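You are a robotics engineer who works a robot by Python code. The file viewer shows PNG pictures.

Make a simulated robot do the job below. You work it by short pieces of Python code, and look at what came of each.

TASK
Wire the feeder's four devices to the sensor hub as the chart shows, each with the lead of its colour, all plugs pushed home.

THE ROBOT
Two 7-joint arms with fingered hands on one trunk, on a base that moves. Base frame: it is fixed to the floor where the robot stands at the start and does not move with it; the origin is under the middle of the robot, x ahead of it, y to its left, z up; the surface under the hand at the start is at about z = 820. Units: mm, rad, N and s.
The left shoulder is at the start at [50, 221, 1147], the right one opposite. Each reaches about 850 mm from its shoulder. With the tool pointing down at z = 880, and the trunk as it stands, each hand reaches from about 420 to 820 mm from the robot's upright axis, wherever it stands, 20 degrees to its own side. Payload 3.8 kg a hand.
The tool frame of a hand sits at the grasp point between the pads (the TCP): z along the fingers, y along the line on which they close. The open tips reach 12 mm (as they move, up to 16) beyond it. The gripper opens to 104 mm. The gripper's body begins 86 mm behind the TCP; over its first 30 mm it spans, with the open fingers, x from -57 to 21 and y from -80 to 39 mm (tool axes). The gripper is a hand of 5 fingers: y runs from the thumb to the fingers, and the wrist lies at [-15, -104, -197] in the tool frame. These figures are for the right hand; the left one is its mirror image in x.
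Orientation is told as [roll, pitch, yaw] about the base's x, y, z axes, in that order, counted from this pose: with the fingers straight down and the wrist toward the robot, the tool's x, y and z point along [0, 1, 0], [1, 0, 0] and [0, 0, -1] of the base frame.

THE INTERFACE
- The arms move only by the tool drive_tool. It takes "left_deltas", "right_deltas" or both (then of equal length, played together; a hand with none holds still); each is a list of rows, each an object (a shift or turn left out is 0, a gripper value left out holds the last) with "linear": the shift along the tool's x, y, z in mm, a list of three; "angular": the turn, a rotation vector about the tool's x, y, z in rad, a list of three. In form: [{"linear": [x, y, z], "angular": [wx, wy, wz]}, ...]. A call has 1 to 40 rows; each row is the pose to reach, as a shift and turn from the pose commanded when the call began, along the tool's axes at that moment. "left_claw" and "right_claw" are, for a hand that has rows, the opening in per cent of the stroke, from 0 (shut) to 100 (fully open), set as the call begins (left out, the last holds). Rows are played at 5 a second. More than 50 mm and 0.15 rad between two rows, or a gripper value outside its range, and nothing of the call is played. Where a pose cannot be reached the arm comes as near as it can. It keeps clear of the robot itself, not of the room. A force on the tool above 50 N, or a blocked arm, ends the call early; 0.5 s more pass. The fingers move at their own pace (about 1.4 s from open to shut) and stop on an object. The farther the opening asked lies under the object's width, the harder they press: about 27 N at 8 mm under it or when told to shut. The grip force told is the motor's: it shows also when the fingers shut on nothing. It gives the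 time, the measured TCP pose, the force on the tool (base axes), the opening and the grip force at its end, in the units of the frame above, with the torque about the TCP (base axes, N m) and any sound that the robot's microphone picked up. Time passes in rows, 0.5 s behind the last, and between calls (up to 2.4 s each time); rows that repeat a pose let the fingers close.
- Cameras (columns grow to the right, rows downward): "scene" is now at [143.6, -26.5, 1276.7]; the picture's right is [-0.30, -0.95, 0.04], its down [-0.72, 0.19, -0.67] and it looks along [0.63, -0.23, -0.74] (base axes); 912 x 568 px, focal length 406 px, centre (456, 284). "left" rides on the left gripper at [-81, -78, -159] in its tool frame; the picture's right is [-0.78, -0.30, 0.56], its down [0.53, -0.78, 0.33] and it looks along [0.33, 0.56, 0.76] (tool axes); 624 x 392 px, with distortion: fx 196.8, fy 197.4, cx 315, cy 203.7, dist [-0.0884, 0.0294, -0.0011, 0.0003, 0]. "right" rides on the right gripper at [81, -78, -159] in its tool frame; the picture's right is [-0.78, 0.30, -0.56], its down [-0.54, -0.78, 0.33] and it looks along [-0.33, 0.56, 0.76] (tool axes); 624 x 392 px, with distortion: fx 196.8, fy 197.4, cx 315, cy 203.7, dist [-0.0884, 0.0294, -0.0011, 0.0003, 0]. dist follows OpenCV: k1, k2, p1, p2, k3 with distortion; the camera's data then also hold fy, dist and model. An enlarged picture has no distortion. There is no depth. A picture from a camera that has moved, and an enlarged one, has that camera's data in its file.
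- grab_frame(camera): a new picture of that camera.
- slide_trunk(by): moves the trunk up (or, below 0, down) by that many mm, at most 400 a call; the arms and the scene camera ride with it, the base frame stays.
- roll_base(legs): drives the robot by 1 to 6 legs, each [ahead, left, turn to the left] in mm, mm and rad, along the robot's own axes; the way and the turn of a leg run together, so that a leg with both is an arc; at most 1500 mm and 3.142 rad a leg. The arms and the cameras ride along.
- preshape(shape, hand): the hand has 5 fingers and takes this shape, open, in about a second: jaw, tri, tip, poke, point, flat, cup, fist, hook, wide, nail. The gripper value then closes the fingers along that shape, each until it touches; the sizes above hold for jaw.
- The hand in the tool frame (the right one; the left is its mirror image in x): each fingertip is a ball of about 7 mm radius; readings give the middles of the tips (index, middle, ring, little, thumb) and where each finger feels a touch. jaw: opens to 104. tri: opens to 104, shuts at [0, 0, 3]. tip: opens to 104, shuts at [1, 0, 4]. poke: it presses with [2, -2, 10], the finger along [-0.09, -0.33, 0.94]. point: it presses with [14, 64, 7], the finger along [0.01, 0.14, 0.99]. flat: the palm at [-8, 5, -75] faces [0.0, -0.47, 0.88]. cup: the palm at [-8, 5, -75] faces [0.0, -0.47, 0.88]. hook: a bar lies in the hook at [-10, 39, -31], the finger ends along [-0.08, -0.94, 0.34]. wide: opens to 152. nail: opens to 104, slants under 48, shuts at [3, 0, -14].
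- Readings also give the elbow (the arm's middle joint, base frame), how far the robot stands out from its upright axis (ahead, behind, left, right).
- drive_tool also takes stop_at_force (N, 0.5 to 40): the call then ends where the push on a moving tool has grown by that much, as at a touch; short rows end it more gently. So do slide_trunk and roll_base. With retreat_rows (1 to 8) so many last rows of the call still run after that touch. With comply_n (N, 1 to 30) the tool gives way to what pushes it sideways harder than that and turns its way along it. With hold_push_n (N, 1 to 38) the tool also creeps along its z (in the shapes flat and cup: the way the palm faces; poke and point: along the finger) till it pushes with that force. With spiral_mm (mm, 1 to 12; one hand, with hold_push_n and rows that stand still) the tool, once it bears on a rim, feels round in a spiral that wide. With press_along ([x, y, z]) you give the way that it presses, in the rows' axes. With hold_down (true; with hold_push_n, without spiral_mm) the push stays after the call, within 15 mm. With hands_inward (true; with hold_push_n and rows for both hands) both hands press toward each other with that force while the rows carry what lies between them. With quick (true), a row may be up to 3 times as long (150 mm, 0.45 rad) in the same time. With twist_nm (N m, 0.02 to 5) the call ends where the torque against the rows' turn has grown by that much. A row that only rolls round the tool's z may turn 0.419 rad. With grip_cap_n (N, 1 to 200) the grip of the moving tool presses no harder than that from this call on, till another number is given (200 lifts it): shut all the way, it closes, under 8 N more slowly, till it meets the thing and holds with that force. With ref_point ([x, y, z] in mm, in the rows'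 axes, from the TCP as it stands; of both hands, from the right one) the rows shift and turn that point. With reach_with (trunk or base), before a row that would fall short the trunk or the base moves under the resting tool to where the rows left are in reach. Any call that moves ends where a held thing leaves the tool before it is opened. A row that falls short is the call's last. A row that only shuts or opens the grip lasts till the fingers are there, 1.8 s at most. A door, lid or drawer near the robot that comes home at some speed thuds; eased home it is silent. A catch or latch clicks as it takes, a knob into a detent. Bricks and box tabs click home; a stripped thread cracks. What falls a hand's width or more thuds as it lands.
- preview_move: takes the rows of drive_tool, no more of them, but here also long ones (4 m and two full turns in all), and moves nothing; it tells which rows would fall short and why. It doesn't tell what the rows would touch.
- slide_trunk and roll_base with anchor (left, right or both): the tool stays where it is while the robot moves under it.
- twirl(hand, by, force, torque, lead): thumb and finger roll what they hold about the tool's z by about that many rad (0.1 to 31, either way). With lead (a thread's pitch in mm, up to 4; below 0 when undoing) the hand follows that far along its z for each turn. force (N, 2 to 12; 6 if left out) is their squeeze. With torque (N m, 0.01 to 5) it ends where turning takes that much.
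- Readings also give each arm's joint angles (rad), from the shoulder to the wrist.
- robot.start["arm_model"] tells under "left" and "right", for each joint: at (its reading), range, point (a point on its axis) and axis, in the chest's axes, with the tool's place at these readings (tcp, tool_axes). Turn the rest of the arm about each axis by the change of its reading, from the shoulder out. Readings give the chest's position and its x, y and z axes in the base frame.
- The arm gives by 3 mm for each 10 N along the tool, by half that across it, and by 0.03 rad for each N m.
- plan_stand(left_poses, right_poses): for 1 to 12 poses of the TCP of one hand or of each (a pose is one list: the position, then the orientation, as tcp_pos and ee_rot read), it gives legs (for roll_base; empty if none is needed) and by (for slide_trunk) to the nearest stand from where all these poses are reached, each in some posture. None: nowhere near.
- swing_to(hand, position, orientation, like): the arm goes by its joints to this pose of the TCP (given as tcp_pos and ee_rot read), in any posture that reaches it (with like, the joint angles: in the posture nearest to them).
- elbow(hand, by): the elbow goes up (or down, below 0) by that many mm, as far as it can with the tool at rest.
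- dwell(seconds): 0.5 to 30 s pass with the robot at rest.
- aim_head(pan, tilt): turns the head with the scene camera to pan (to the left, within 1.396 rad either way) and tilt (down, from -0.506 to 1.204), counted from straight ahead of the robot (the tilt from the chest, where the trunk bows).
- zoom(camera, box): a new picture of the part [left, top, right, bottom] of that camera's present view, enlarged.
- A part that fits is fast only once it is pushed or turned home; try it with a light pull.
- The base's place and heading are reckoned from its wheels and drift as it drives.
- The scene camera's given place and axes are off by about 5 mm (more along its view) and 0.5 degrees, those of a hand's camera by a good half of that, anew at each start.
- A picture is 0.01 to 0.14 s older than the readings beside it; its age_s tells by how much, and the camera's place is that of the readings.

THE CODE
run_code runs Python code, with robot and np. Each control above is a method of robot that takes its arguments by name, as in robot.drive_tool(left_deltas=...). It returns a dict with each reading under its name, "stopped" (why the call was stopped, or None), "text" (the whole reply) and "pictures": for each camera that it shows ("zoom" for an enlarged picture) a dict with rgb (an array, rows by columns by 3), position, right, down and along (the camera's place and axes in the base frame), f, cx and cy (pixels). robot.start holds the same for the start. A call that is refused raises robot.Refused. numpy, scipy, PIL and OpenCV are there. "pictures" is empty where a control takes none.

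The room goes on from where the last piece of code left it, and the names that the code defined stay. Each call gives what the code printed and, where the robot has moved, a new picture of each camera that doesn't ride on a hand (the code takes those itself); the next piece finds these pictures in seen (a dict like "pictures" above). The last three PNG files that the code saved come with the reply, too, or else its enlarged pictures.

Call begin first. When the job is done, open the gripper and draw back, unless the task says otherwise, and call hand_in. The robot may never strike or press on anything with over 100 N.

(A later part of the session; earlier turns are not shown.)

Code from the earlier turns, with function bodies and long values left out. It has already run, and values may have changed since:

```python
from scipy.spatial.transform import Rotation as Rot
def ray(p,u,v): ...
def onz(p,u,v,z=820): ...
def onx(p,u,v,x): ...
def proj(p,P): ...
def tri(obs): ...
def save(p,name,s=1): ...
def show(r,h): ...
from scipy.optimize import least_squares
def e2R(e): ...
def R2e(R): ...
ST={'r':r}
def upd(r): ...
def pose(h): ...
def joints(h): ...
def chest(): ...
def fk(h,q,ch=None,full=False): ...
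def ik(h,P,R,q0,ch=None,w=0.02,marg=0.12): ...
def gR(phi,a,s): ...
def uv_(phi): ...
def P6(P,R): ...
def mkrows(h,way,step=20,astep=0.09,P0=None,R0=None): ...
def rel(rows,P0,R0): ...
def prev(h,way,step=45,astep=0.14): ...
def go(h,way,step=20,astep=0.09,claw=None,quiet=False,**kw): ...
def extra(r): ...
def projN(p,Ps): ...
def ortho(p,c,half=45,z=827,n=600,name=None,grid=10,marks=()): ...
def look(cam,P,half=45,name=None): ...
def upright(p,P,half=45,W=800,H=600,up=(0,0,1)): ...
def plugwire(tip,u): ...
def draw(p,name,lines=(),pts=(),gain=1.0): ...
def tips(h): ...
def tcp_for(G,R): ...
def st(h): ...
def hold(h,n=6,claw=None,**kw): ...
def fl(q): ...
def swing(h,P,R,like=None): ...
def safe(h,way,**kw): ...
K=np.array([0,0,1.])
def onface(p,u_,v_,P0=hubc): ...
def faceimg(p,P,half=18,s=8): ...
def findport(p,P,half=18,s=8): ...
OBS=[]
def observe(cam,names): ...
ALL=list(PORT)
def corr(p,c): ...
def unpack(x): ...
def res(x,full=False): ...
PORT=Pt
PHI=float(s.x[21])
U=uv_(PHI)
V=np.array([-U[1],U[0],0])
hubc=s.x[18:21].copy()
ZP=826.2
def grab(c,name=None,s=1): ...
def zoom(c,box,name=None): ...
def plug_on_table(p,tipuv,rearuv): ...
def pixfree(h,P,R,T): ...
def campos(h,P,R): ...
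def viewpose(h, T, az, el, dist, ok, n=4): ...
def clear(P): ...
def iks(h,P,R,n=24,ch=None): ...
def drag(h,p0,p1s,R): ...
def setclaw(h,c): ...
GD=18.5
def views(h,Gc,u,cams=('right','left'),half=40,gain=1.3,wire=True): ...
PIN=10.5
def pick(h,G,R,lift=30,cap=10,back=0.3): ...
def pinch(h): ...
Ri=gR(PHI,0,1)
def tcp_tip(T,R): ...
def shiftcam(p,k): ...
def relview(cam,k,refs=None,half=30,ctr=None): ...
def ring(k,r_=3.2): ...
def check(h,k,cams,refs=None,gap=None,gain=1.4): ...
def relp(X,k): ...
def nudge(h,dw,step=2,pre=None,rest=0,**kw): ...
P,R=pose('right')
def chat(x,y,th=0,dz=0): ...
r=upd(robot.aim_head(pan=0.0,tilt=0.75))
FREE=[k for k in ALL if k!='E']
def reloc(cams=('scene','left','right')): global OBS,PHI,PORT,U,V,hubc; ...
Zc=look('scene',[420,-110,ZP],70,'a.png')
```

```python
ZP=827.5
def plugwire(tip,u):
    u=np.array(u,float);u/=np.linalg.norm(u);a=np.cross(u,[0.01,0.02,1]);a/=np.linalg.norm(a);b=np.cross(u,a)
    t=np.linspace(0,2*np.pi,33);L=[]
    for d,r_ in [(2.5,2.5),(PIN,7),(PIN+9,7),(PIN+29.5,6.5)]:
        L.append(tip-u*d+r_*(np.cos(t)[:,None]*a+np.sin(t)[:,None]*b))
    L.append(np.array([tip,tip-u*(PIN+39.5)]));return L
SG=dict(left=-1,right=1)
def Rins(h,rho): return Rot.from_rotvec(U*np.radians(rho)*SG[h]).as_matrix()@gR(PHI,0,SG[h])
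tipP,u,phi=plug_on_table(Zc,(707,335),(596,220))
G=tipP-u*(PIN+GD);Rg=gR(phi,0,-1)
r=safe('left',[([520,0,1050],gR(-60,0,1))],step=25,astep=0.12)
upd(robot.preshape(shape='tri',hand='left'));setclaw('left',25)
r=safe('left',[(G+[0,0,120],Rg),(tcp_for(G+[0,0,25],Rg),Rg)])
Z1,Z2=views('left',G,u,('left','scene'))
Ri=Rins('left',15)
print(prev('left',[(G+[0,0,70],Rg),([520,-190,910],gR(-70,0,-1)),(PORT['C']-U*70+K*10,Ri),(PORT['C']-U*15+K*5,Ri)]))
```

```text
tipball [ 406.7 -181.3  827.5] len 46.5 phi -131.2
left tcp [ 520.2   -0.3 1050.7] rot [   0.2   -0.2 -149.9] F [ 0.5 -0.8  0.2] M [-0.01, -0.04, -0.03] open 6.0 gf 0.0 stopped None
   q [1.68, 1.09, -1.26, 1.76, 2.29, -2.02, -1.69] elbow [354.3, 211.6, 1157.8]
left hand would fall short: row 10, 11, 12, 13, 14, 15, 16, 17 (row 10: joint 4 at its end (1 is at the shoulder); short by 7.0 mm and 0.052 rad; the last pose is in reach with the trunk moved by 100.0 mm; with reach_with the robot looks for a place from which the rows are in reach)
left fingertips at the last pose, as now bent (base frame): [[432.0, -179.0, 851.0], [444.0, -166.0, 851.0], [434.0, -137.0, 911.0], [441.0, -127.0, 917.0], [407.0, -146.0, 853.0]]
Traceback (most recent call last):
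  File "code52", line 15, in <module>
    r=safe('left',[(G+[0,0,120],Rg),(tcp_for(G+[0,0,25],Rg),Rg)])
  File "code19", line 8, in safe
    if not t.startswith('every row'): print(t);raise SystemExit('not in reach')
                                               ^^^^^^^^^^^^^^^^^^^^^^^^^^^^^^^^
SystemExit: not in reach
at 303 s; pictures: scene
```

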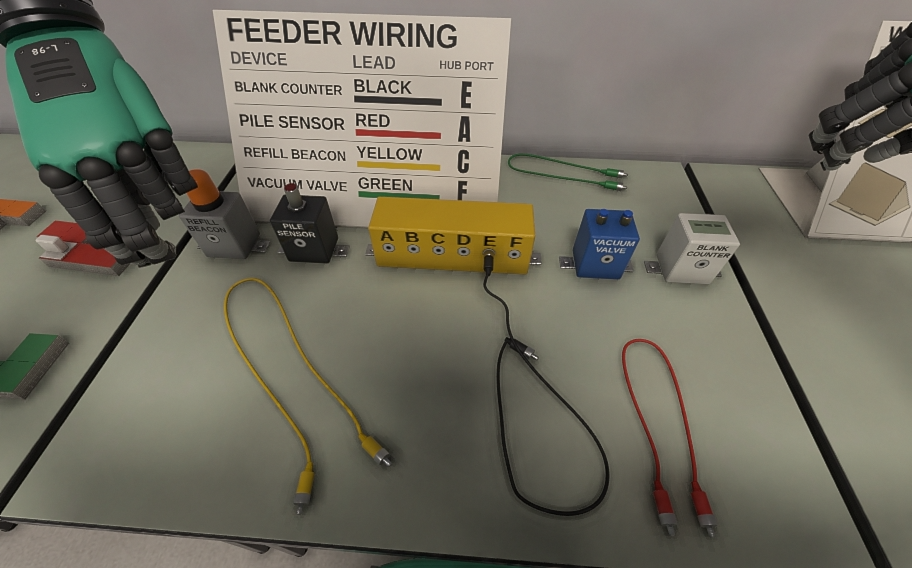

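```python
r=upd(robot.slide_trunk(by=110));print(r['chest position'],r['chest axes'],r['left_tcp_pos'],r['right_tcp_pos'])
r=safe('left',[([500,-90,1000],Rg),(G+[0,0,100],Rg),(tcp_for(G+[0,0,25],Rg),Rg)],step=25,astep=0.12)
Z1,Z2=views('left',G,u,('left','scene'))
Ri=Rins('left',15)
print(prev('left',[(G+[0,0,70],Rg),([520,-190,910],gR(-70,0,-1)),(PORT['C']-U*70+K*10,Ri),(PORT['C']-U*15+K*5,Ri)]))
```

```text
[127.7, -254.6, 1262.1] [[0.9991, 0.0036, -0.0414], [-0.0036, 1.0, 0.0], [0.0414, 0.0001, 0.9991]] [520.7, -1.6, 1159.9] [601.5, -602.2, 1190.6]
left hand would fall short: row 16, 17 (row 16: joint 4 at its end (1 is at the shoulder); short by 31.0 mm and 0.0 rad; another posture of the arm reaches the last pose; with reach_with the robot looks for a place from which the rows are in reach)
left fingertips at the last pose, as now bent (base frame): [[432.0, -178.0, 853.0], [443.0, -166.0, 853.0], [434.0, -136.0, 912.0], [441.0, -126.0, 918.0], [406.0, -145.0, 854.0]]
Traceback (most recent call last):
  File "code53", line 3, in <module>
    r=safe('left',[([500,-90,1000],Rg),(G+[0,0,100],Rg),(tcp_for(G+[0,0,25],Rg),Rg)],step=25,astep=0.12)
  File "code19", line 8, in safe
    if not t.startswith('every row'): print(t);raise SystemExit('not in reach')
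                                               ^^^^^^^^^^^^^^^^^^^^^^^^^^^^^^^^
SystemExit: not in reach
at 306 s; pictures: scene
```

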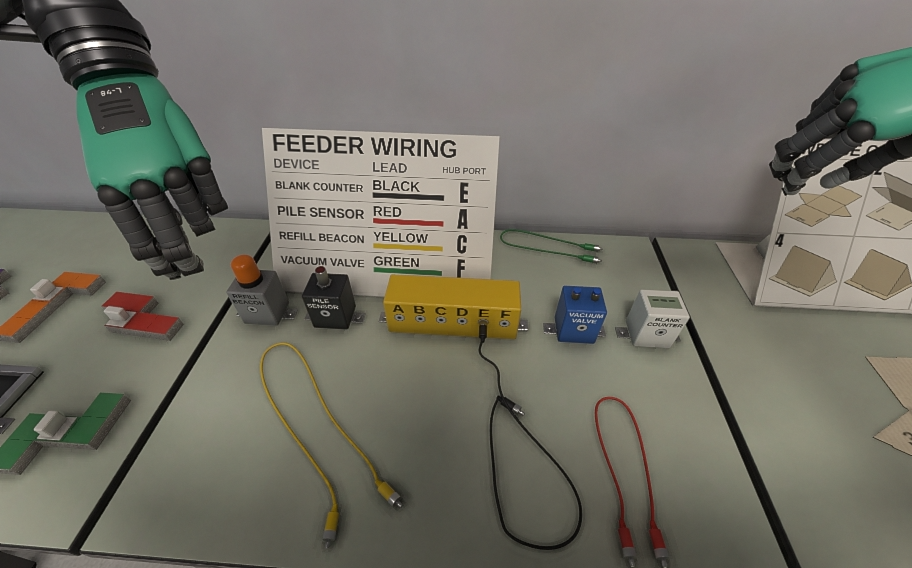

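```python
way=[([540,-110,1000],Rg),([490,-140,900],Rg),(tcp_for(G+[0,0,40],Rg),Rg),(tcp_for(G+[0,0,25],Rg),Rg)]
r=safe('left',way,step=25,astep=0.12)
Z1,Z2=views('left',G,u,('left','scene'))
Ri=Rins('left',15)
print(prev('left',[(G+[0,0,45],Rg),([520,-190,900],gR(-70,0,-1)),(PORT['C']-U*70+K*10,Ri),(PORT['C']-U*15+K*5,Ri)]))
```

```text
left tcp [ 422.4 -157.8  856.7] rot [ -0.2   0.2 -41.3] F [ 0.7  0.4 -0.5] M [-0.02, -0.01, 0.03] open 26.9 gf 0.0 stopped None
   q [1.03, 1.14, -1.83, 2.4, 0.24, -0.82, 0.99] elbow [287.8, 220.9, 1172.7]
every row is in reach
left fingertips at the last pose, as now bent (base frame): [[680.0, -208.0, 861.0], [663.0, -207.0, 861.0], [646.0, -217.0, 925.0], [634.0, -215.0, 931.0], [669.0, -247.0, 873.0]]
at 311 s; pictures: scene, a.png, b.png
```

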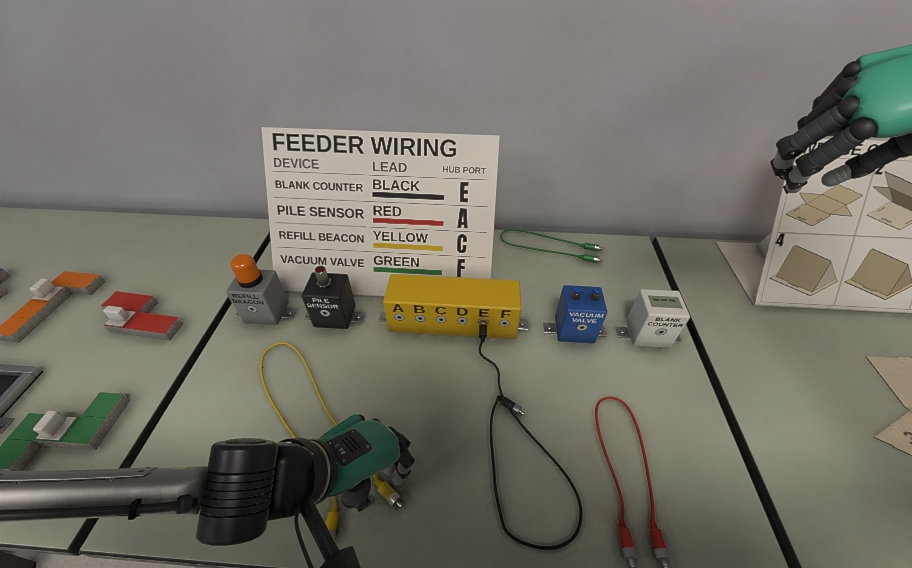

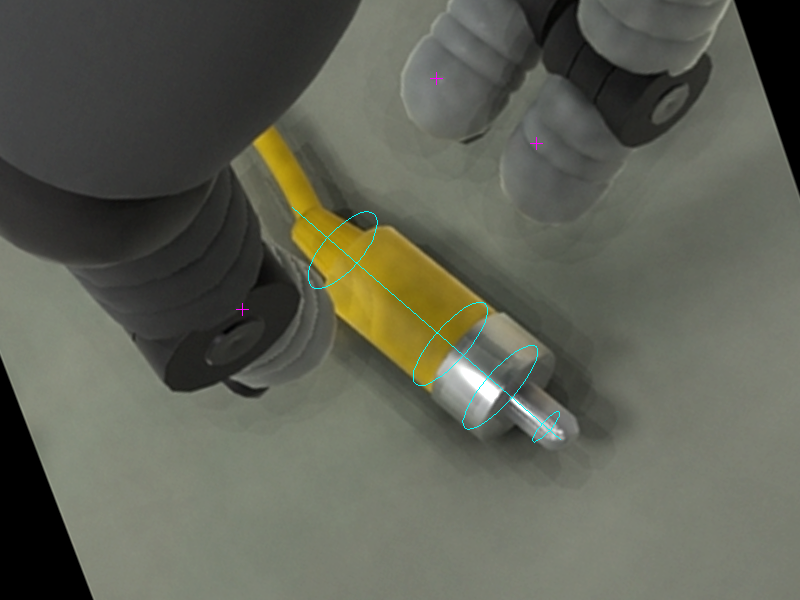

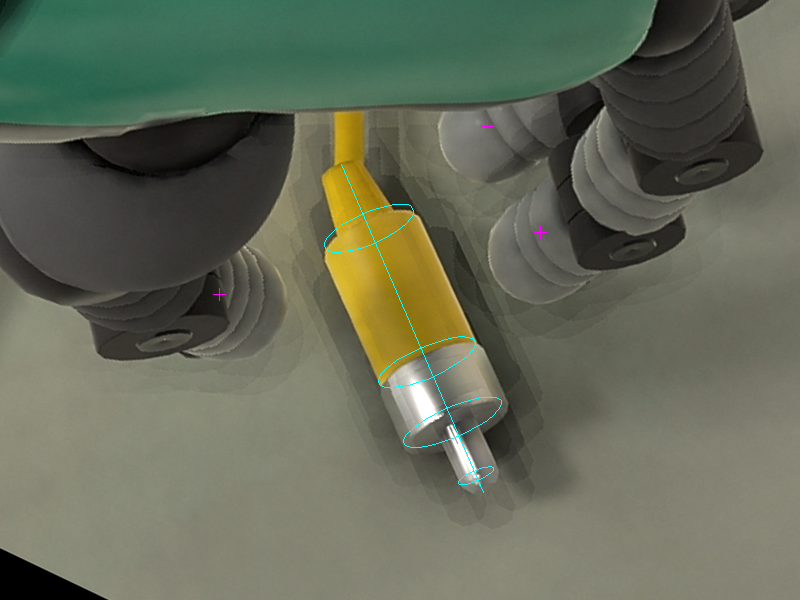

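```python
vs=viewpose('right',PORT['C']-U*15,-105,22,420,lambda P:(P[2]>930 and P[0]<620 or P[2]>990 and P[0]<720) and P[1]<-430,n=3)
G=G+u*1.0
r=pick('left',G,Rg)
Z1,Z2=views('left',pinch('left'),u,('left','scene'))
```

```text
view 20 60 [ 710.6 -466.  1012.7] 48 [1.01, 1.17, -1.21, 1.63, 2.45, -0.63, -2.54]
view 30 60 [ 685.2 -443.6 1012.7] 33 [1.03, 1.16, -1.23, 1.62, 2.5, -0.78, -2.65]
left tcp [ 421.7 -162.3  831.6] rot [ -0.1   0.2 -41.2] F [ 0.5 -0.3  0.9] M [0.02, 0.02, -0.01] open 27.7 gf 0.0 stopped stopped in row 12 (left hand): the force on the tool changed by as much as was asked; the commanded pose now lies on the row's line, as far along as the tool got
   tips [-8.4 20.4  3.2] [ -0.5 -20.7   3.7] touch [[-13.3, 20.9, 12.0], [12.0, 17.8, 11.9], None, None, [-3.4, -23.9, 11.3]] open 27.7 gf 0.0
   off [-1.8 -0.1  0.9]
left tcp [ 421.4 -161.8  832. ] rot [ -0.1   0.2 -41.3] F [-1.2  0.6  1.8] M [0.02, 0.02, 0.02] open 8.2 gf 10.5 stopped None
   tips [-9.2 10.   3.7] [  0.8 -14.5   2.6] touch [[-9.5, 4.4, 3.9], [8.8, 3.8, 4.2], None, None, [-0.1, -8.4, 4.0]] open 8.2 gf 10.5
[9.3, 9.0, 4.1]
left tcp [ 421.5 -163.6  861.5] rot [ -0.1   0.1 -41.3] F [-0.1 -1.1 -0.5] M [-0.01, -0.01, 0.02] open 8.9 gf 9.6 stopped None
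   tips [-7.7 10.5  3.9] [  0.8 -14.5   2.6] touch [[-9.2, 5.1, 4.4], [8.4, 4.1, 5.8], None, None, [0.2, -8.7, 3.8]] open 8.9 gf 9.6
at 319 s; pictures: scene, a.png, b.png
```

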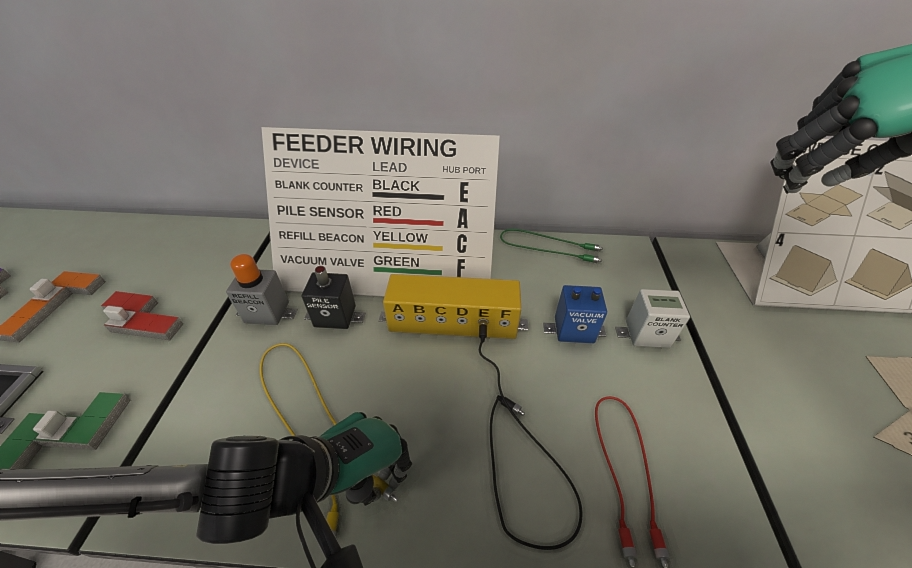

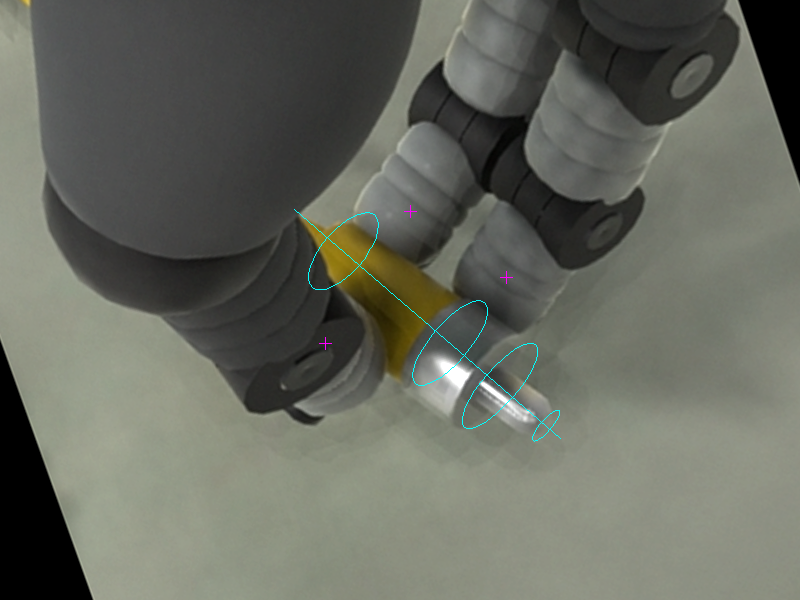

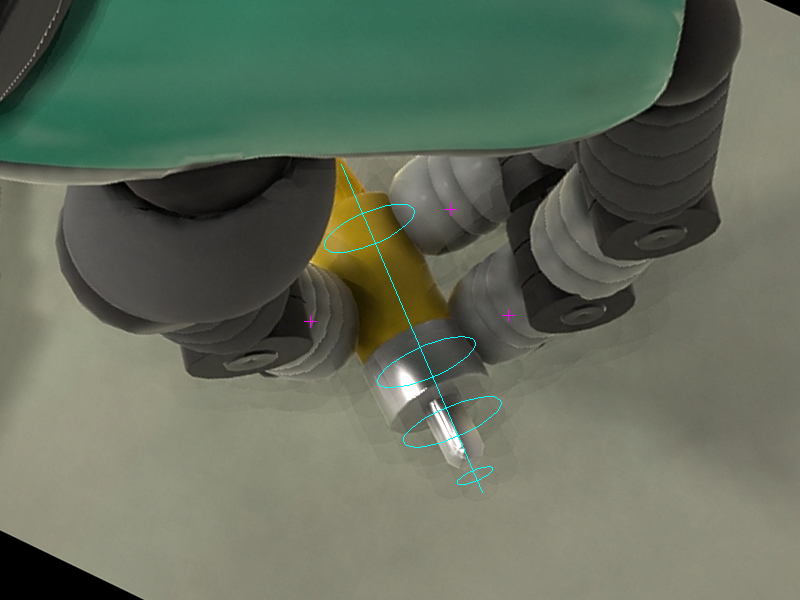

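```python
r=nudge('left',-K*24,step=5);r=nudge('left',-K*9,step=1.2,stop_at_force=1.5)
setclaw('left',18)
r=nudge('left',-u*3.5,step=1,rest=1)
r=hold('left',10,0,grip_cap_n=10);st('left')
r=nudge('left',K*30,step=5)
Z1,Z2=views('left',pinch('left'),u,('left','scene'))
```

```text
moved uvz [  0.4   1.6 -24.9] F uvz [ 0.2  0.3 -0.4] stopped None
   tips [-7.7 10.5  3.9] [  0.2 -15.    2.7] touch [[-8.3, 4.6, 4.4], [9.4, 4.0, 4.0], None, None, [0.2, -8.8, 4.3]] open 8.4 gf 10.3
   > left_touch: [[-8.3, 4.6, 4.4], [9.4, 4.0, 4.0], -, -, [0.2, -8.8, 4.3]]
moved uvz [ 0.7  0.2 -3.3] F uvz [0.1 1.5 1.8] stopped stopped in row 7 (left hand): the force on the tool changed by as much as was asked; the commanded pose now lies on the row's line, as far along as the tool got
   tips [-7.7 10.5  3.9] [  0.2 -15.    2.7] touch [[-7.7, 4.6, 4.2], [8.3, 3.6, 4.1], None, None, [-0.6, -10.4, 3.8]] open 8.4 gf 10.5
   > left_touch: [[-7.7, 4.6, 4.2], [8.3, 3.6, 4.1], -, -, [-0.6, -10.4, 3.8]]
   > stopped in row 7 (left hand): the force on the tool changed by as much as was asked; the commanded pose now lies on the row's line, as far along as the tool got
moved uvz [ 1.7  4.2 -0.7] F uvz [ 0.1 -0.6  2.5] stopped None
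   tips [-8.2 16.1  3.9] [ -0.2 -18.3   2.6] touch [None, None, None, None, [-4.7, -20.9, 12.0]] open 18.7 gf 0.0
   > left_touch: [-, -, -, -, [-4.7, -20.9, 12.0]]
   tips [-8.3 12.3  3.7] [ -0.2 -11.2   3. ] touch [[-8.8, 6.4, 3.8], [8.8, 5.9, 4.9], None, None, [0.5, -7.1, 4.3]] open 8.8 gf 9.6
moved uvz [-2.1 -1.  31. ] F uvz [ 0.5  0.3 -0.7] stopped None
   tips [-8.3 12.3  3.7] [ -0.2 -11.2   3. ] touch [[-8.6, 7.0, 4.3], [8.2, 5.5, 4.9], None, None, [0.1, -6.2, 4.5]] open 8.8 gf 9.9
   > left_touch: [[-8.6, 7.0, 4.3], [8.2, 5.5, 4.9], -, -, [0.1, -6.2, 4.5]]
at 330 s; pictures: scene, a.png, b.png
```

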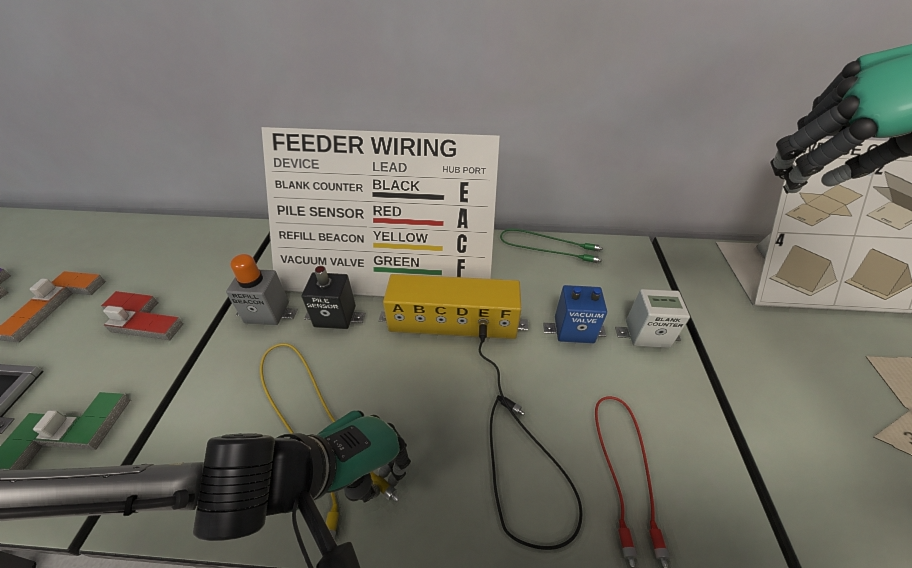

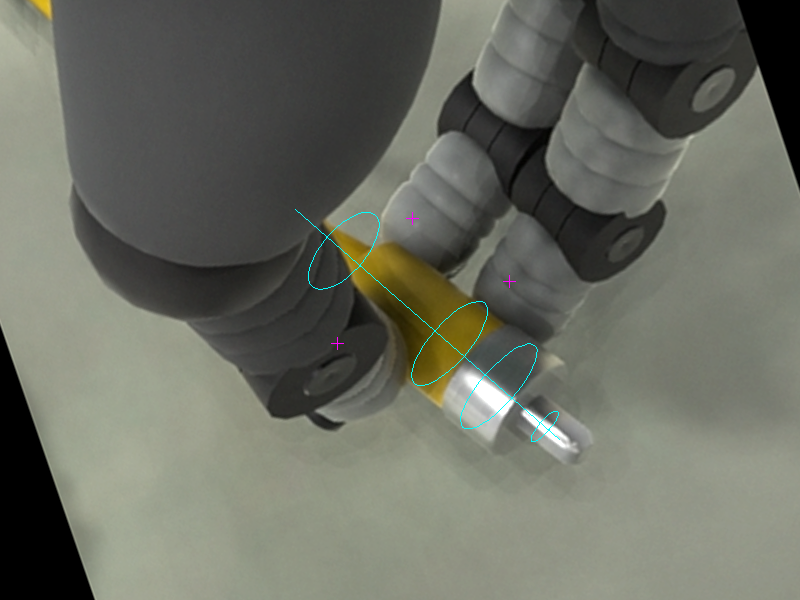

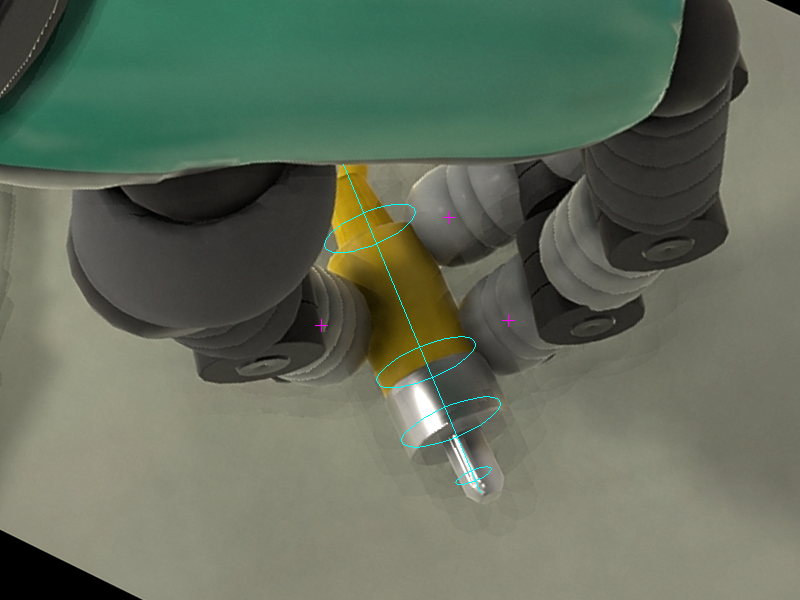

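```python
X,e=tri([(Z1,571,442),(Z2,484,485)]);P,R=pose('left');print(e,R.T@(X-P))
TIPT=R.T@(X-P)+[-2.5,0,0]
safe('right',[([640,-560,1060],gR(20,55,-1)),([690,-490,1015],gR(20,60,-1))],step=25,claw=5)
Ri=Rins('left',15)
r=safe('left',[(G+[30,-10,50],Rg),([520,-190,900],gR(-70,0,-1)),(tcp_tip(PORT['C']-U*45+K*10,Ri),Ri),(tcp_tip(PORT['C']-U*25,Ri),Ri)],step=12,astep=0.08);st('left')
r=go('left',[(tcp_tip(PORT['C']-U*10,Ri),Ri)],step=4,stop_at_force=3)
Zs=check('left','C',('scene','right','left'),['B','D','A','F'])
```

```text
[1.0, 1.0] [-29.4   0.8   4.3]
right tcp [ 690.3 -491.1 1015.9] rot [-60.    0.  109.6] F [-0.4  0.2 -0.1] M [0.0, 0.02, -0.02] open 6.6 gf 0.1 stopped None
   q [1.26, 1.29, -1.54, 1.7, 2.69, -0.6, -2.72] elbow [274.3, -746.9, 1224.5]
left tcp [ 630.  -220.5  870.9] rot [ 0.  15.2 86.5] F [ 0.3  0.4 -0.2] M [0.02, -0.03, 0.0] open 8.4 gf 10.5 stopped None
   q [0.96, 0.17, -1.18, 1.3, 0.65, -1.91, 2.44] elbow [409.2, -8.0, 1091.6]
   tips [-9.1 11.2  2.4] [ -0.1 -13.2   2.5] touch [[-8.5, 6.4, 3.7], [8.6, 6.1, 4.3], None, None, [-0.4, -6.5, 4.4]] open 8.4 gf 10.5
left tcp [ 642.4 -222.5  867.3] rot [ 0.1 14.7 86.5] F [ 0.7 -0.3 -0.8] M [0.0, 0.02, -0.02] open 8.4 gf 9.3 stopped None
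model tip rel port (u,v,z) [-11.4  -0.5  -1.8]
scene ref D 0.96 shift [-0.3  0.6 -0.3]
right ref B 0.86 shift [-0.7  0.2 -0. ]
left ref None 0 shift [0. 0. 0.]
at 342 s; pictures: scene, a.png, b.png, c.png
```

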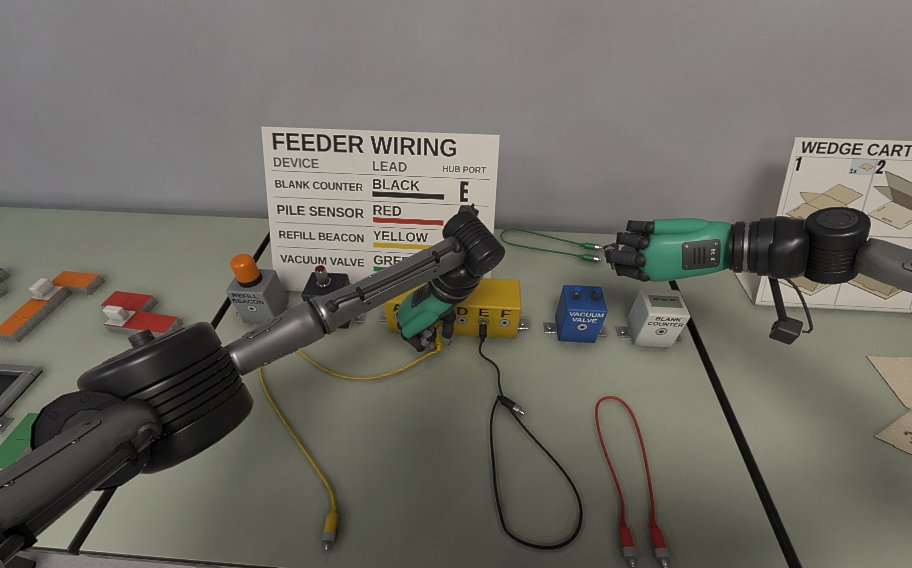

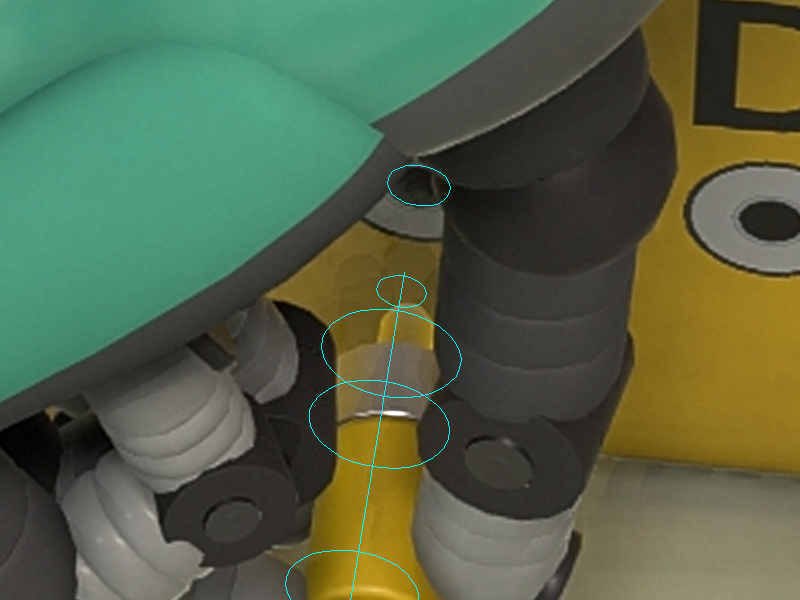

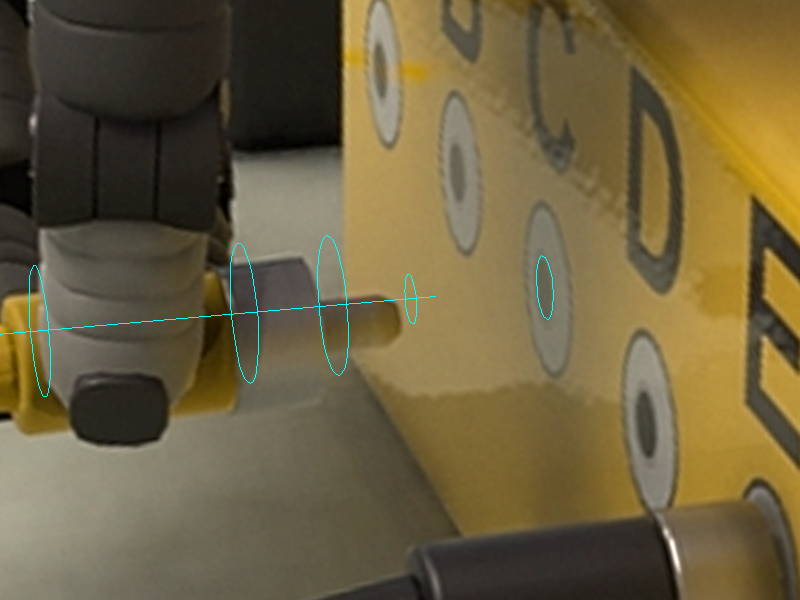

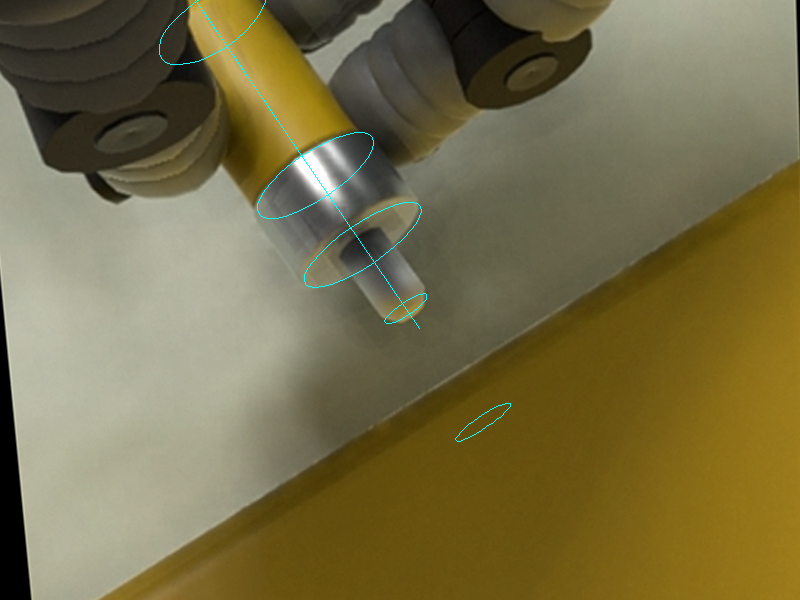

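```python
X,e=tri([(Zs[0],407,328),(Zs[1],378,321)]);d=relp(X,'C');print(d,e)
X2,e=tri([(Zs[0],382,460),(Zs[1],226,340)]);print(relp(X2,'C'),e)
def approach(h,k,d,gap=4,cams=None,refs=None):
    r=nudge(h,-V*d[1]-K*d[2]+U*(-d[0]-2.5-gap),step=2,rest=2,stop_at_force=3)
    return check(h,k,cams,refs,gap=gap)
Zs=approach('left','C',d,4,('scene','right'),['B','D','A','F'])
```

```text
[-17.4  -1.   -1.6] [0.1, 0.1]
[-33.   -0.5  -2.6] [0.2, 0.2]
moved uvz [12.5  0.9  1.3] F uvz [ 0.2 -0.3 -0.2] stopped None
   tips [-9.2 11.3  3.6] [ -0.1 -13.2   2.5] touch [[-9.1, 7.4, 3.9], [7.1, 5.4, 4.6], None, None, [-0.2, -7.0, 3.6]] open 8.4 gf 10.0
   > left_touch: [[-9.1, 7.4, 3.9], [7.1, 5.4, 4.6], -, -, [-0.2, -7.0, 3.6]]
model tip rel port (u,v,z) [ 1.1  0.4 -0.5]
scene ref D 0.97 shift [-0.3  0.3 -0.3]
right ref D 0.86 shift [-0.5  0.1 -0.1]
at 344 s; pictures: scene, a.png, b.png
```

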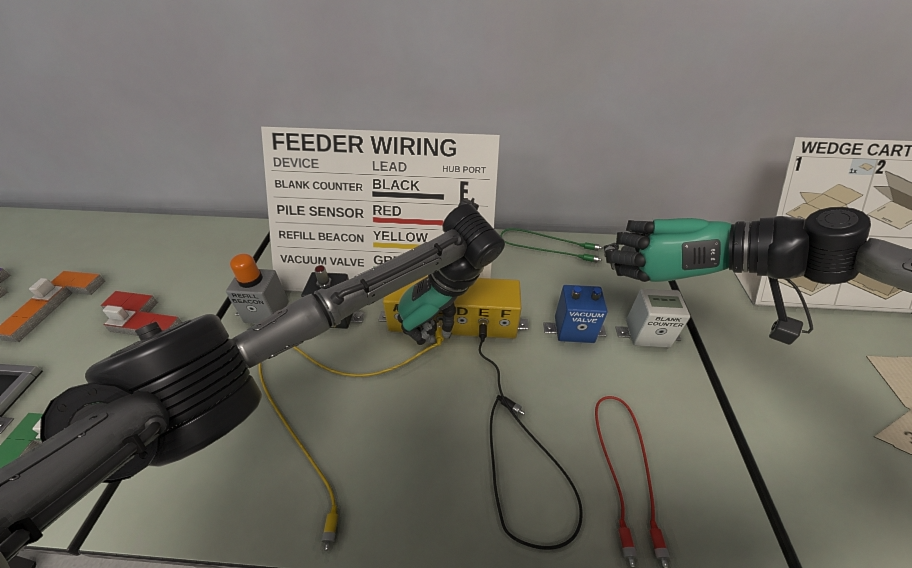

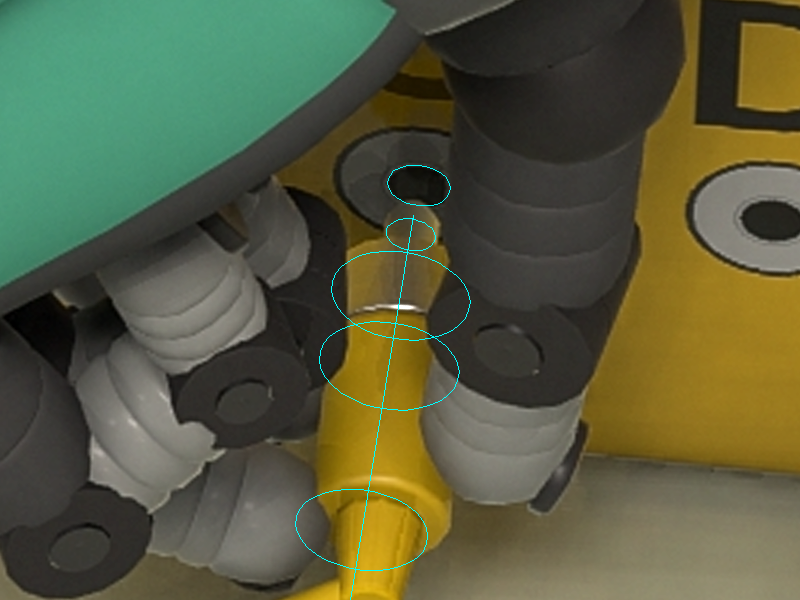

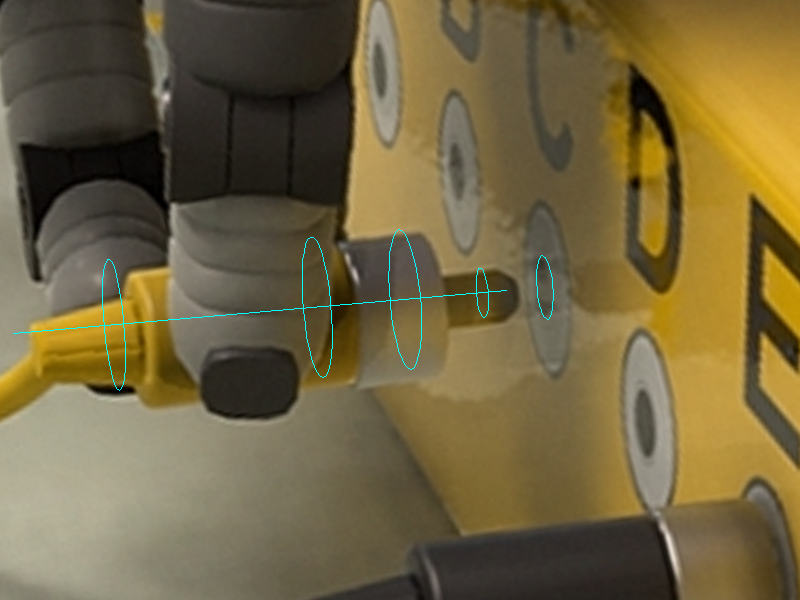

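```python
X,e=tri([(Zs[0],412,228),(Zs[1],494,296)]);d=relp(X,'C');print(d,e)
def Fu(r,h): return np.array(r.get(h+'_mean force',r[h+'_wrist_force']))@U
def insert1(h,d):
    P0=pose(h)[0];gap=-d[0]-2.5
    r=nudge(h,U*(gap+8),step=1,pre=-V*d[1]-K*d[2],stop_at_force=7,rest=2)
    dep=(pose(h)[0]-P0)@U-gap;print('depth',round(dep,1));return dep
def insert2(h,fmax=21):
    heard=False
    for i,cap in enumerate([15,19,20,20,22,22]):
        r=nudge(h,U*(5 if i==0 else 3),step=0.7,grip_cap_n=cap,stop_at_force=12,rest=3)
        if r.get('heard'): heard=True
        if (heard and Fu(r,h)<-12) or Fu(r,h)<-fmax: break
    print('heard',heard);return heard
dep=insert1('left',d)
if dep>3.5: insert2('left')
Zs=check('left','C',('scene','right'),['D','B','A','F'],gap=-10.5)
```

```text
[-5.3  0.  -0.4] [0.0, 0.0]
moved uvz [ 7.8 -0.1  1. ] F uvz [-2.2 -0.   0. ] stopped stopped in row 14 (left hand): the force on the tool changed by as much as was asked; the commanded pose now lies on the row's line, as far along as the tool got
   tips [-8.7 10.5  3.2] [ -0.1 -13.2   2.5] touch [[-9.3, 7.2, 4.5], [8.5, 5.2, 5.1], None, None, [0.0, -7.2, 3.7]] open 8.4 gf 9.9
   > left_touch: [[-9.3, 7.2, 4.5], [8.5, 5.2, 5.1], -, -, [0.0, -7.2, 3.7]]
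   > stopped in row 14 (left hand): the force on the tool changed by as much as was asked; the commanded pose now lies on the row's line, as far along as the tool got
depth 5.1
moved uvz [-0.2 -0.3 -1.7] F uvz [-10.5   1.4   0.3] stopped None
   tips [-8.1 11.   3.1] [ -0.9 -12.    2.6] touch [[-8.9, 6.6, 3.7], [8.2, 6.1, 4.5], None, None, [0.6, -6.6, 3.9]] open 8.1 gf 14.3
   > left_touch: [[-8.9, 6.6, 3.7], [8.2, 6.1, 4.5], -, -, [0.6, -6.6, 3.9]]
moved uvz [4.9 0.3 0.9] F uvz [-10.1   0.2   1.6] stopped None
   tips [-7.2 11.1  4. ] [  0.7 -12.1   3.4] touch [[-7.8, 6.9, 4.5], [9.3, 5.5, 4.0], None, None, [0.5, -7.1, 3.8]] open 7.8 gf 18.6
   SOUND heard snap
   > left_touch: [[-7.8, 6.9, 4.5], [9.3, 5.5, 4.0], -, -, [0.5, -7.1, 3.8]]
   > heard: snap
moved uvz [ 1.   1.2 -0.5] F uvz [-15.9   2.6   1.6] stopped None
   tips [-7.5 11.4  4.3] [  0.  -11.6   3. ] touch [[-8.8, 6.5, 4.3], [6.9, 5.6, 4.3], None, None, [-0.3, -6.5, 4.2]] open 6.8 gf 20.1
   > left_touch: [[-8.8, 6.5, 4.3], [6.9, 5.6, 4.3], -, -, [-0.3, -6.5, 4.2]]
heard True
model tip rel port (u,v,z) [14.6  1.4 -1.1]
scene ref D 0.97 shift [-0.4  0.3 -0.3]
right ref None 0 shift [0. 0. 0.]
at 353 s; pictures: scene, a.png, b.png
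```

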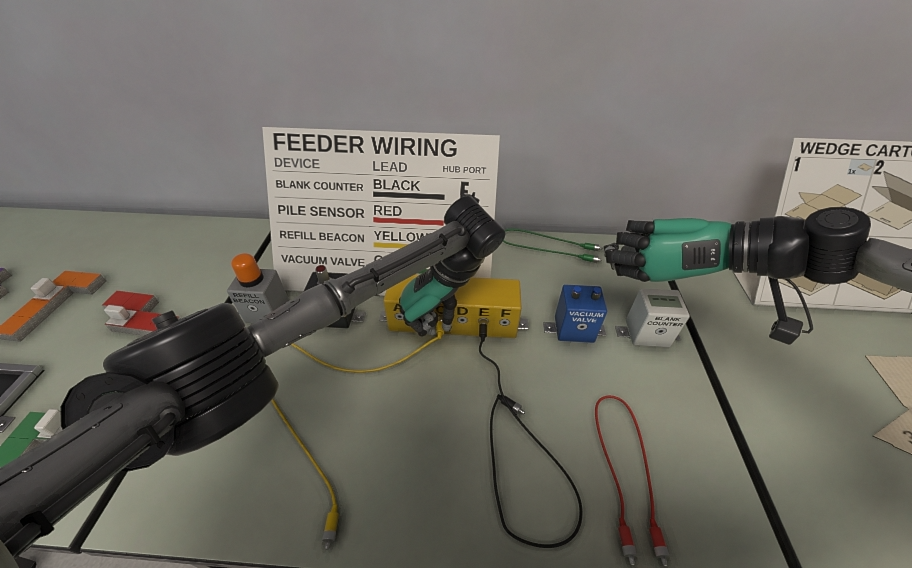

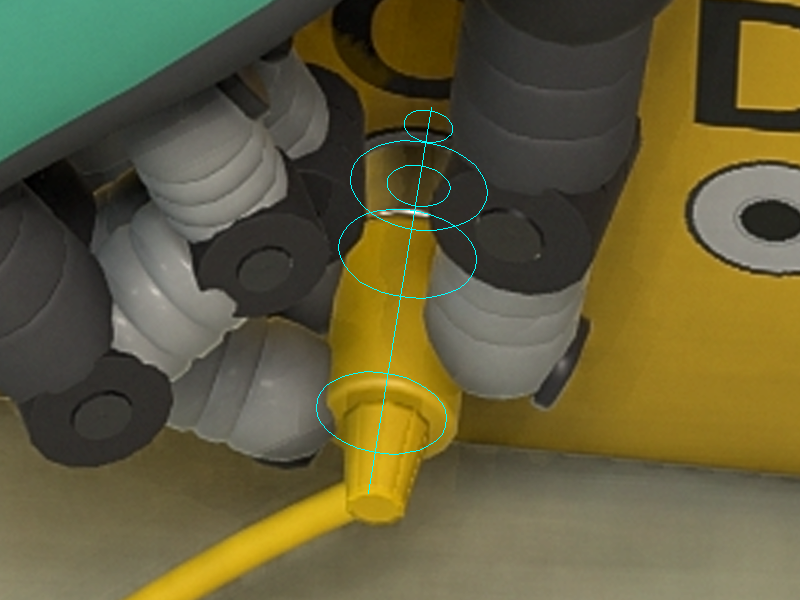

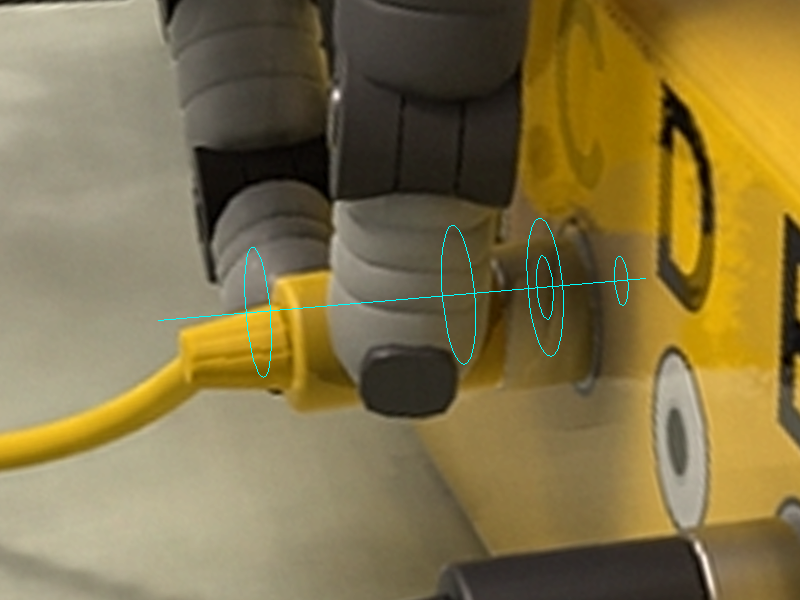

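```python
def release(h,op=24):
    f=Fu(ST['r'],h)
    for i in range(6):
        d=float(np.clip((2.5-f)*0.38,0.8,5))
        P,R=pose(h);rows=mkrows(h,[(P-U*d,R)],0.8);rows+=[rows[-1]]*3
        r=upd(robot.drive_tool(**{h+'_deltas':rel(rows,P,R)}));f=Fu(r,h);print('  pull',round(d,1),'F',round(f,1),r.get('heard'))
        if f>1.2: break
    setclaw(h,op);st(h)
    P,R=pose(h);up=-R[:,2]
    r=go(h,[(P-U*3+up*6,R),(P-U*12+up*45,R)],step=5,stop_at_force=6);extra(r)
release('left')
r=safe('left',[([590,-150,960],gR(-30,0,-1)),([560,80,1000],gR(-120,0,-1))],step=20)
Z=relview('right','C',['C','B','D','A']);draw(Z,'b.png',(),(),1.4)
Zc=look('scene',[400,-70,ZP],60,'a.png')
```

```text
pull 5.0 F -8.3 None
  pull 4.1 F 2.3 None
   tips [-8.7 18.6  4.2] [ -0.6 -21.2   2.9] touch None open 27.4 gf 0.1
left tcp [ 653.1 -210.7  912.4] rot [ 0.1 14.8 86.2] F [-0.7  1.  -0.3] M [-0.03, -0.02, -0.03] open 27.4 gf 0.1 stopped None
left tcp [ 559.3   79.9 1000.1] rot [  0.1  -0.1 -30. ] F [-0.5 -0.9  0. ] M [0.03, 0.02, 0.05] open 27.4 gf 0.0 stopped None
   q [1.59, 1.65, -1.74, 2.1, 1.53, -0.76, -0.1] elbow [175.7, 259.6, 1258.2]
right ref D 0.88 shift [-1.5  1.5  2. ]
at 367 s; pictures: scene, b.png, a.png
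```

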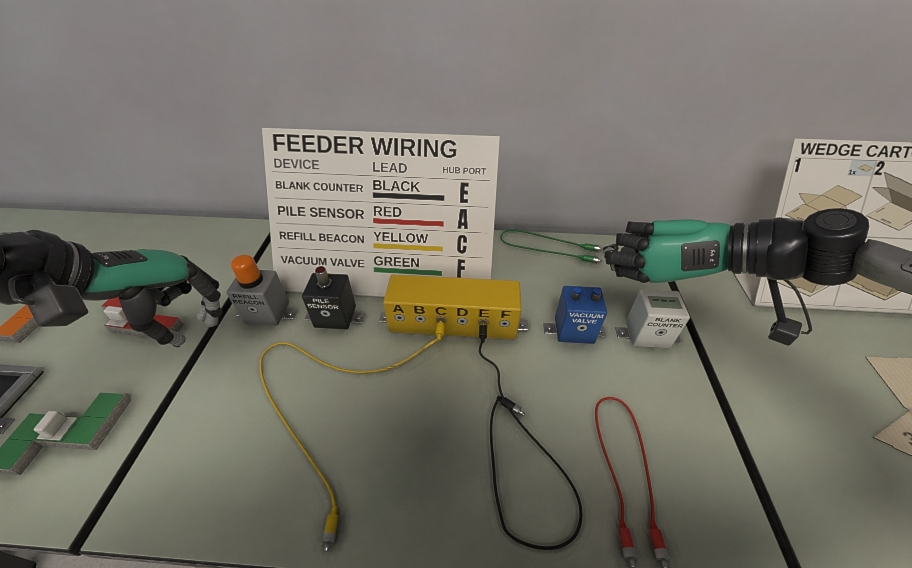

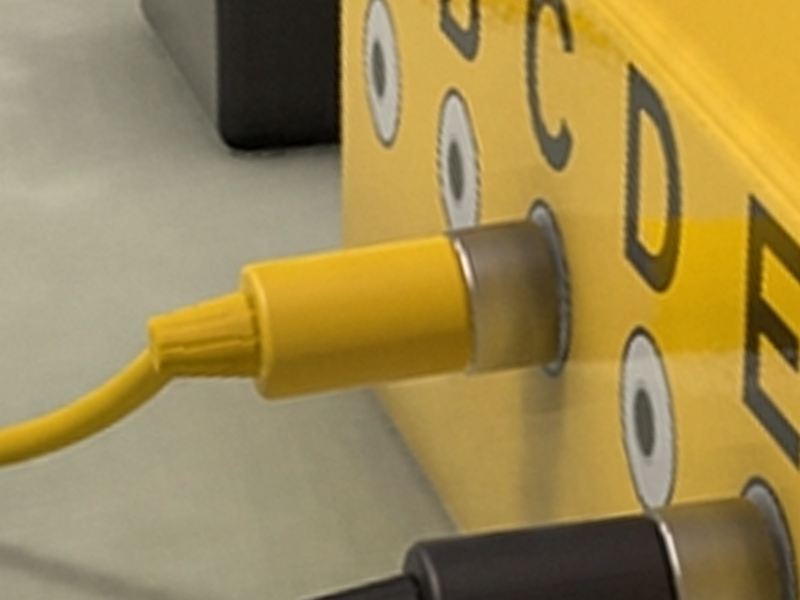

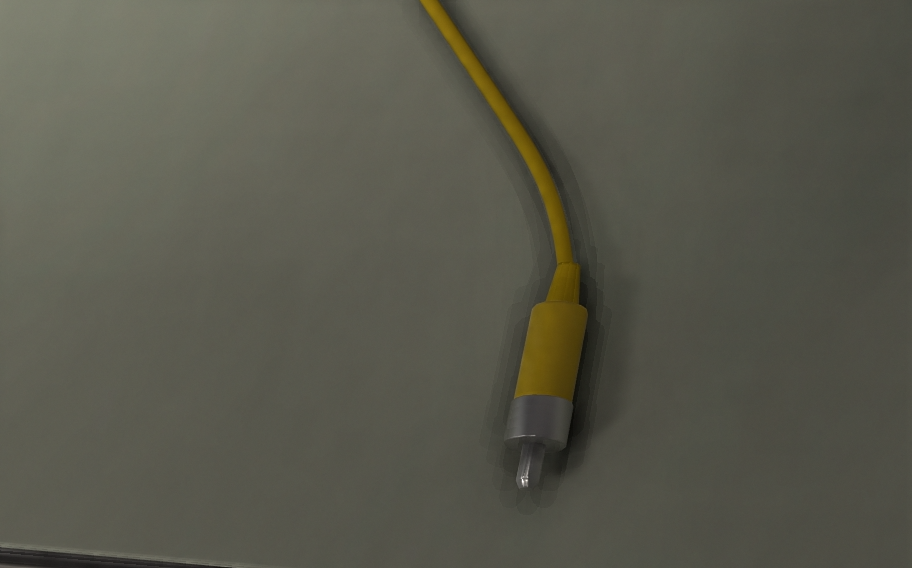

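```python
safe('right',[([690,-215,1015],gR(20,60,-1))],step=25)
def shiftcam(p,k):
    X,c,_=findport(p,PORT[k],half=16)
    o,d=ray(p,*projN(p,X));e=PORT[k]-o;e=e-d*(e@d)
    return e,c
SH={}
def prime(k,cams,ref):
    # per camera: shift that puts port k in place, and its difference to that of a neighbouring port
    for c in cams:
        e,cc=shiftcam(look(c,PORT[k],25),k);e2,c2=shiftcam(look(c,PORT[ref],25),ref)
        print('prime',c,e,round(cc,2),'ref',e2,round(c2,2));SH[c,k]=(e,e-e2,ref)
def relview(cam,k,refs=None,half=30,ctr=None):
    ctr=PORT[k]-U*15 if ctr is None else ctr
    best=None
    for kk in (refs or [k]):
        e,c=shiftcam(look(cam,PORT[kk],25),kk)
        if c>0.8:
            if (cam,k) in SH and SH[cam,k][2]==kk: e=e+SH[cam,k][1]
            best=(e,c,kk);break
    if best is None: best=(SH[cam,k][0] if (cam,k) in SH else np.zeros(3),0,'none')
    p=look(cam,ctr,half*1.3);p['position']=p['position']+best[0]
    print(cam,'ref',best[2],round(best[1],2),'shift',best[0])
    return upright(p,ctr,half)
tipP,u,phi=plug_on_table(Zc,(528,478),(569,268))
GD=19;G=tipP-u*(PIN+GD);Rg=gR(phi,0,-1)
r=safe('left',[([500,0,930],Rg),(tcp_for(G+[10,0,45],Rg),Rg),(tcp_for(G+[0,0,18],Rg),Rg)],step=20,astep=0.12)
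prime('beacon',('scene','right'),'pile')
Z1,Z2=views('left',G,u,('left','scene'))
Ri=Rins('left',15)
WAY=[(G+[10,0,45],Rg),([480,30,930],gR(-150,0,-1)),([530,110,950],gR(-30,0,-1)),(PORT['beacon']-U*80+K*25,Ri),(PORT['beacon']-U*15+K*5,Ri)]
print(prev('left',WAY))
```

```text
right tcp [ 691.3 -215.7 1015.8] rot [-60.    0.1 110.1] F [0.1 0.3 0. ] M [0.03, -0.03, -0.03] open 6.6 gf 0.2 stopped None
   q [1.8, 0.59, -2.16, 1.78, 2.21, 0.12, -1.79] elbow [427.5, -617.3, 1287.0]
tipball [358.4 -97.7 827.5] len 45.9 phi -179.8
left tcp [ 382.8 -100.9  850. ] rot [ -0.5   0.2 -89.7] F [ 0.6  0.  -0.3] M [-0.03, -0.02, 0.01] open 27.4 gf 0.1 stopped None
   q [1.25, 1.34, -1.96, 2.28, 1.49, -0.56, -0.83] elbow [251.2, 244.4, 1213.4]
prime scene [ 0.4 -0.4  0. ] 0.96 ref [-0.1  0.3  0. ] 0.96
prime right [0.9 0.1 1.2] 0.85 ref [0.3 0.6 1.5] 0.9
every row is in reach
left fingertips at the last pose, as now bent (base frame): [[702.0, 125.0, 861.0], [686.0, 127.0, 861.0], [669.0, 117.0, 925.0], [658.0, 119.0, 931.0], [692.0, 87.0, 872.0]]
at 375 s; pictures: scene, a.png, b.png
```

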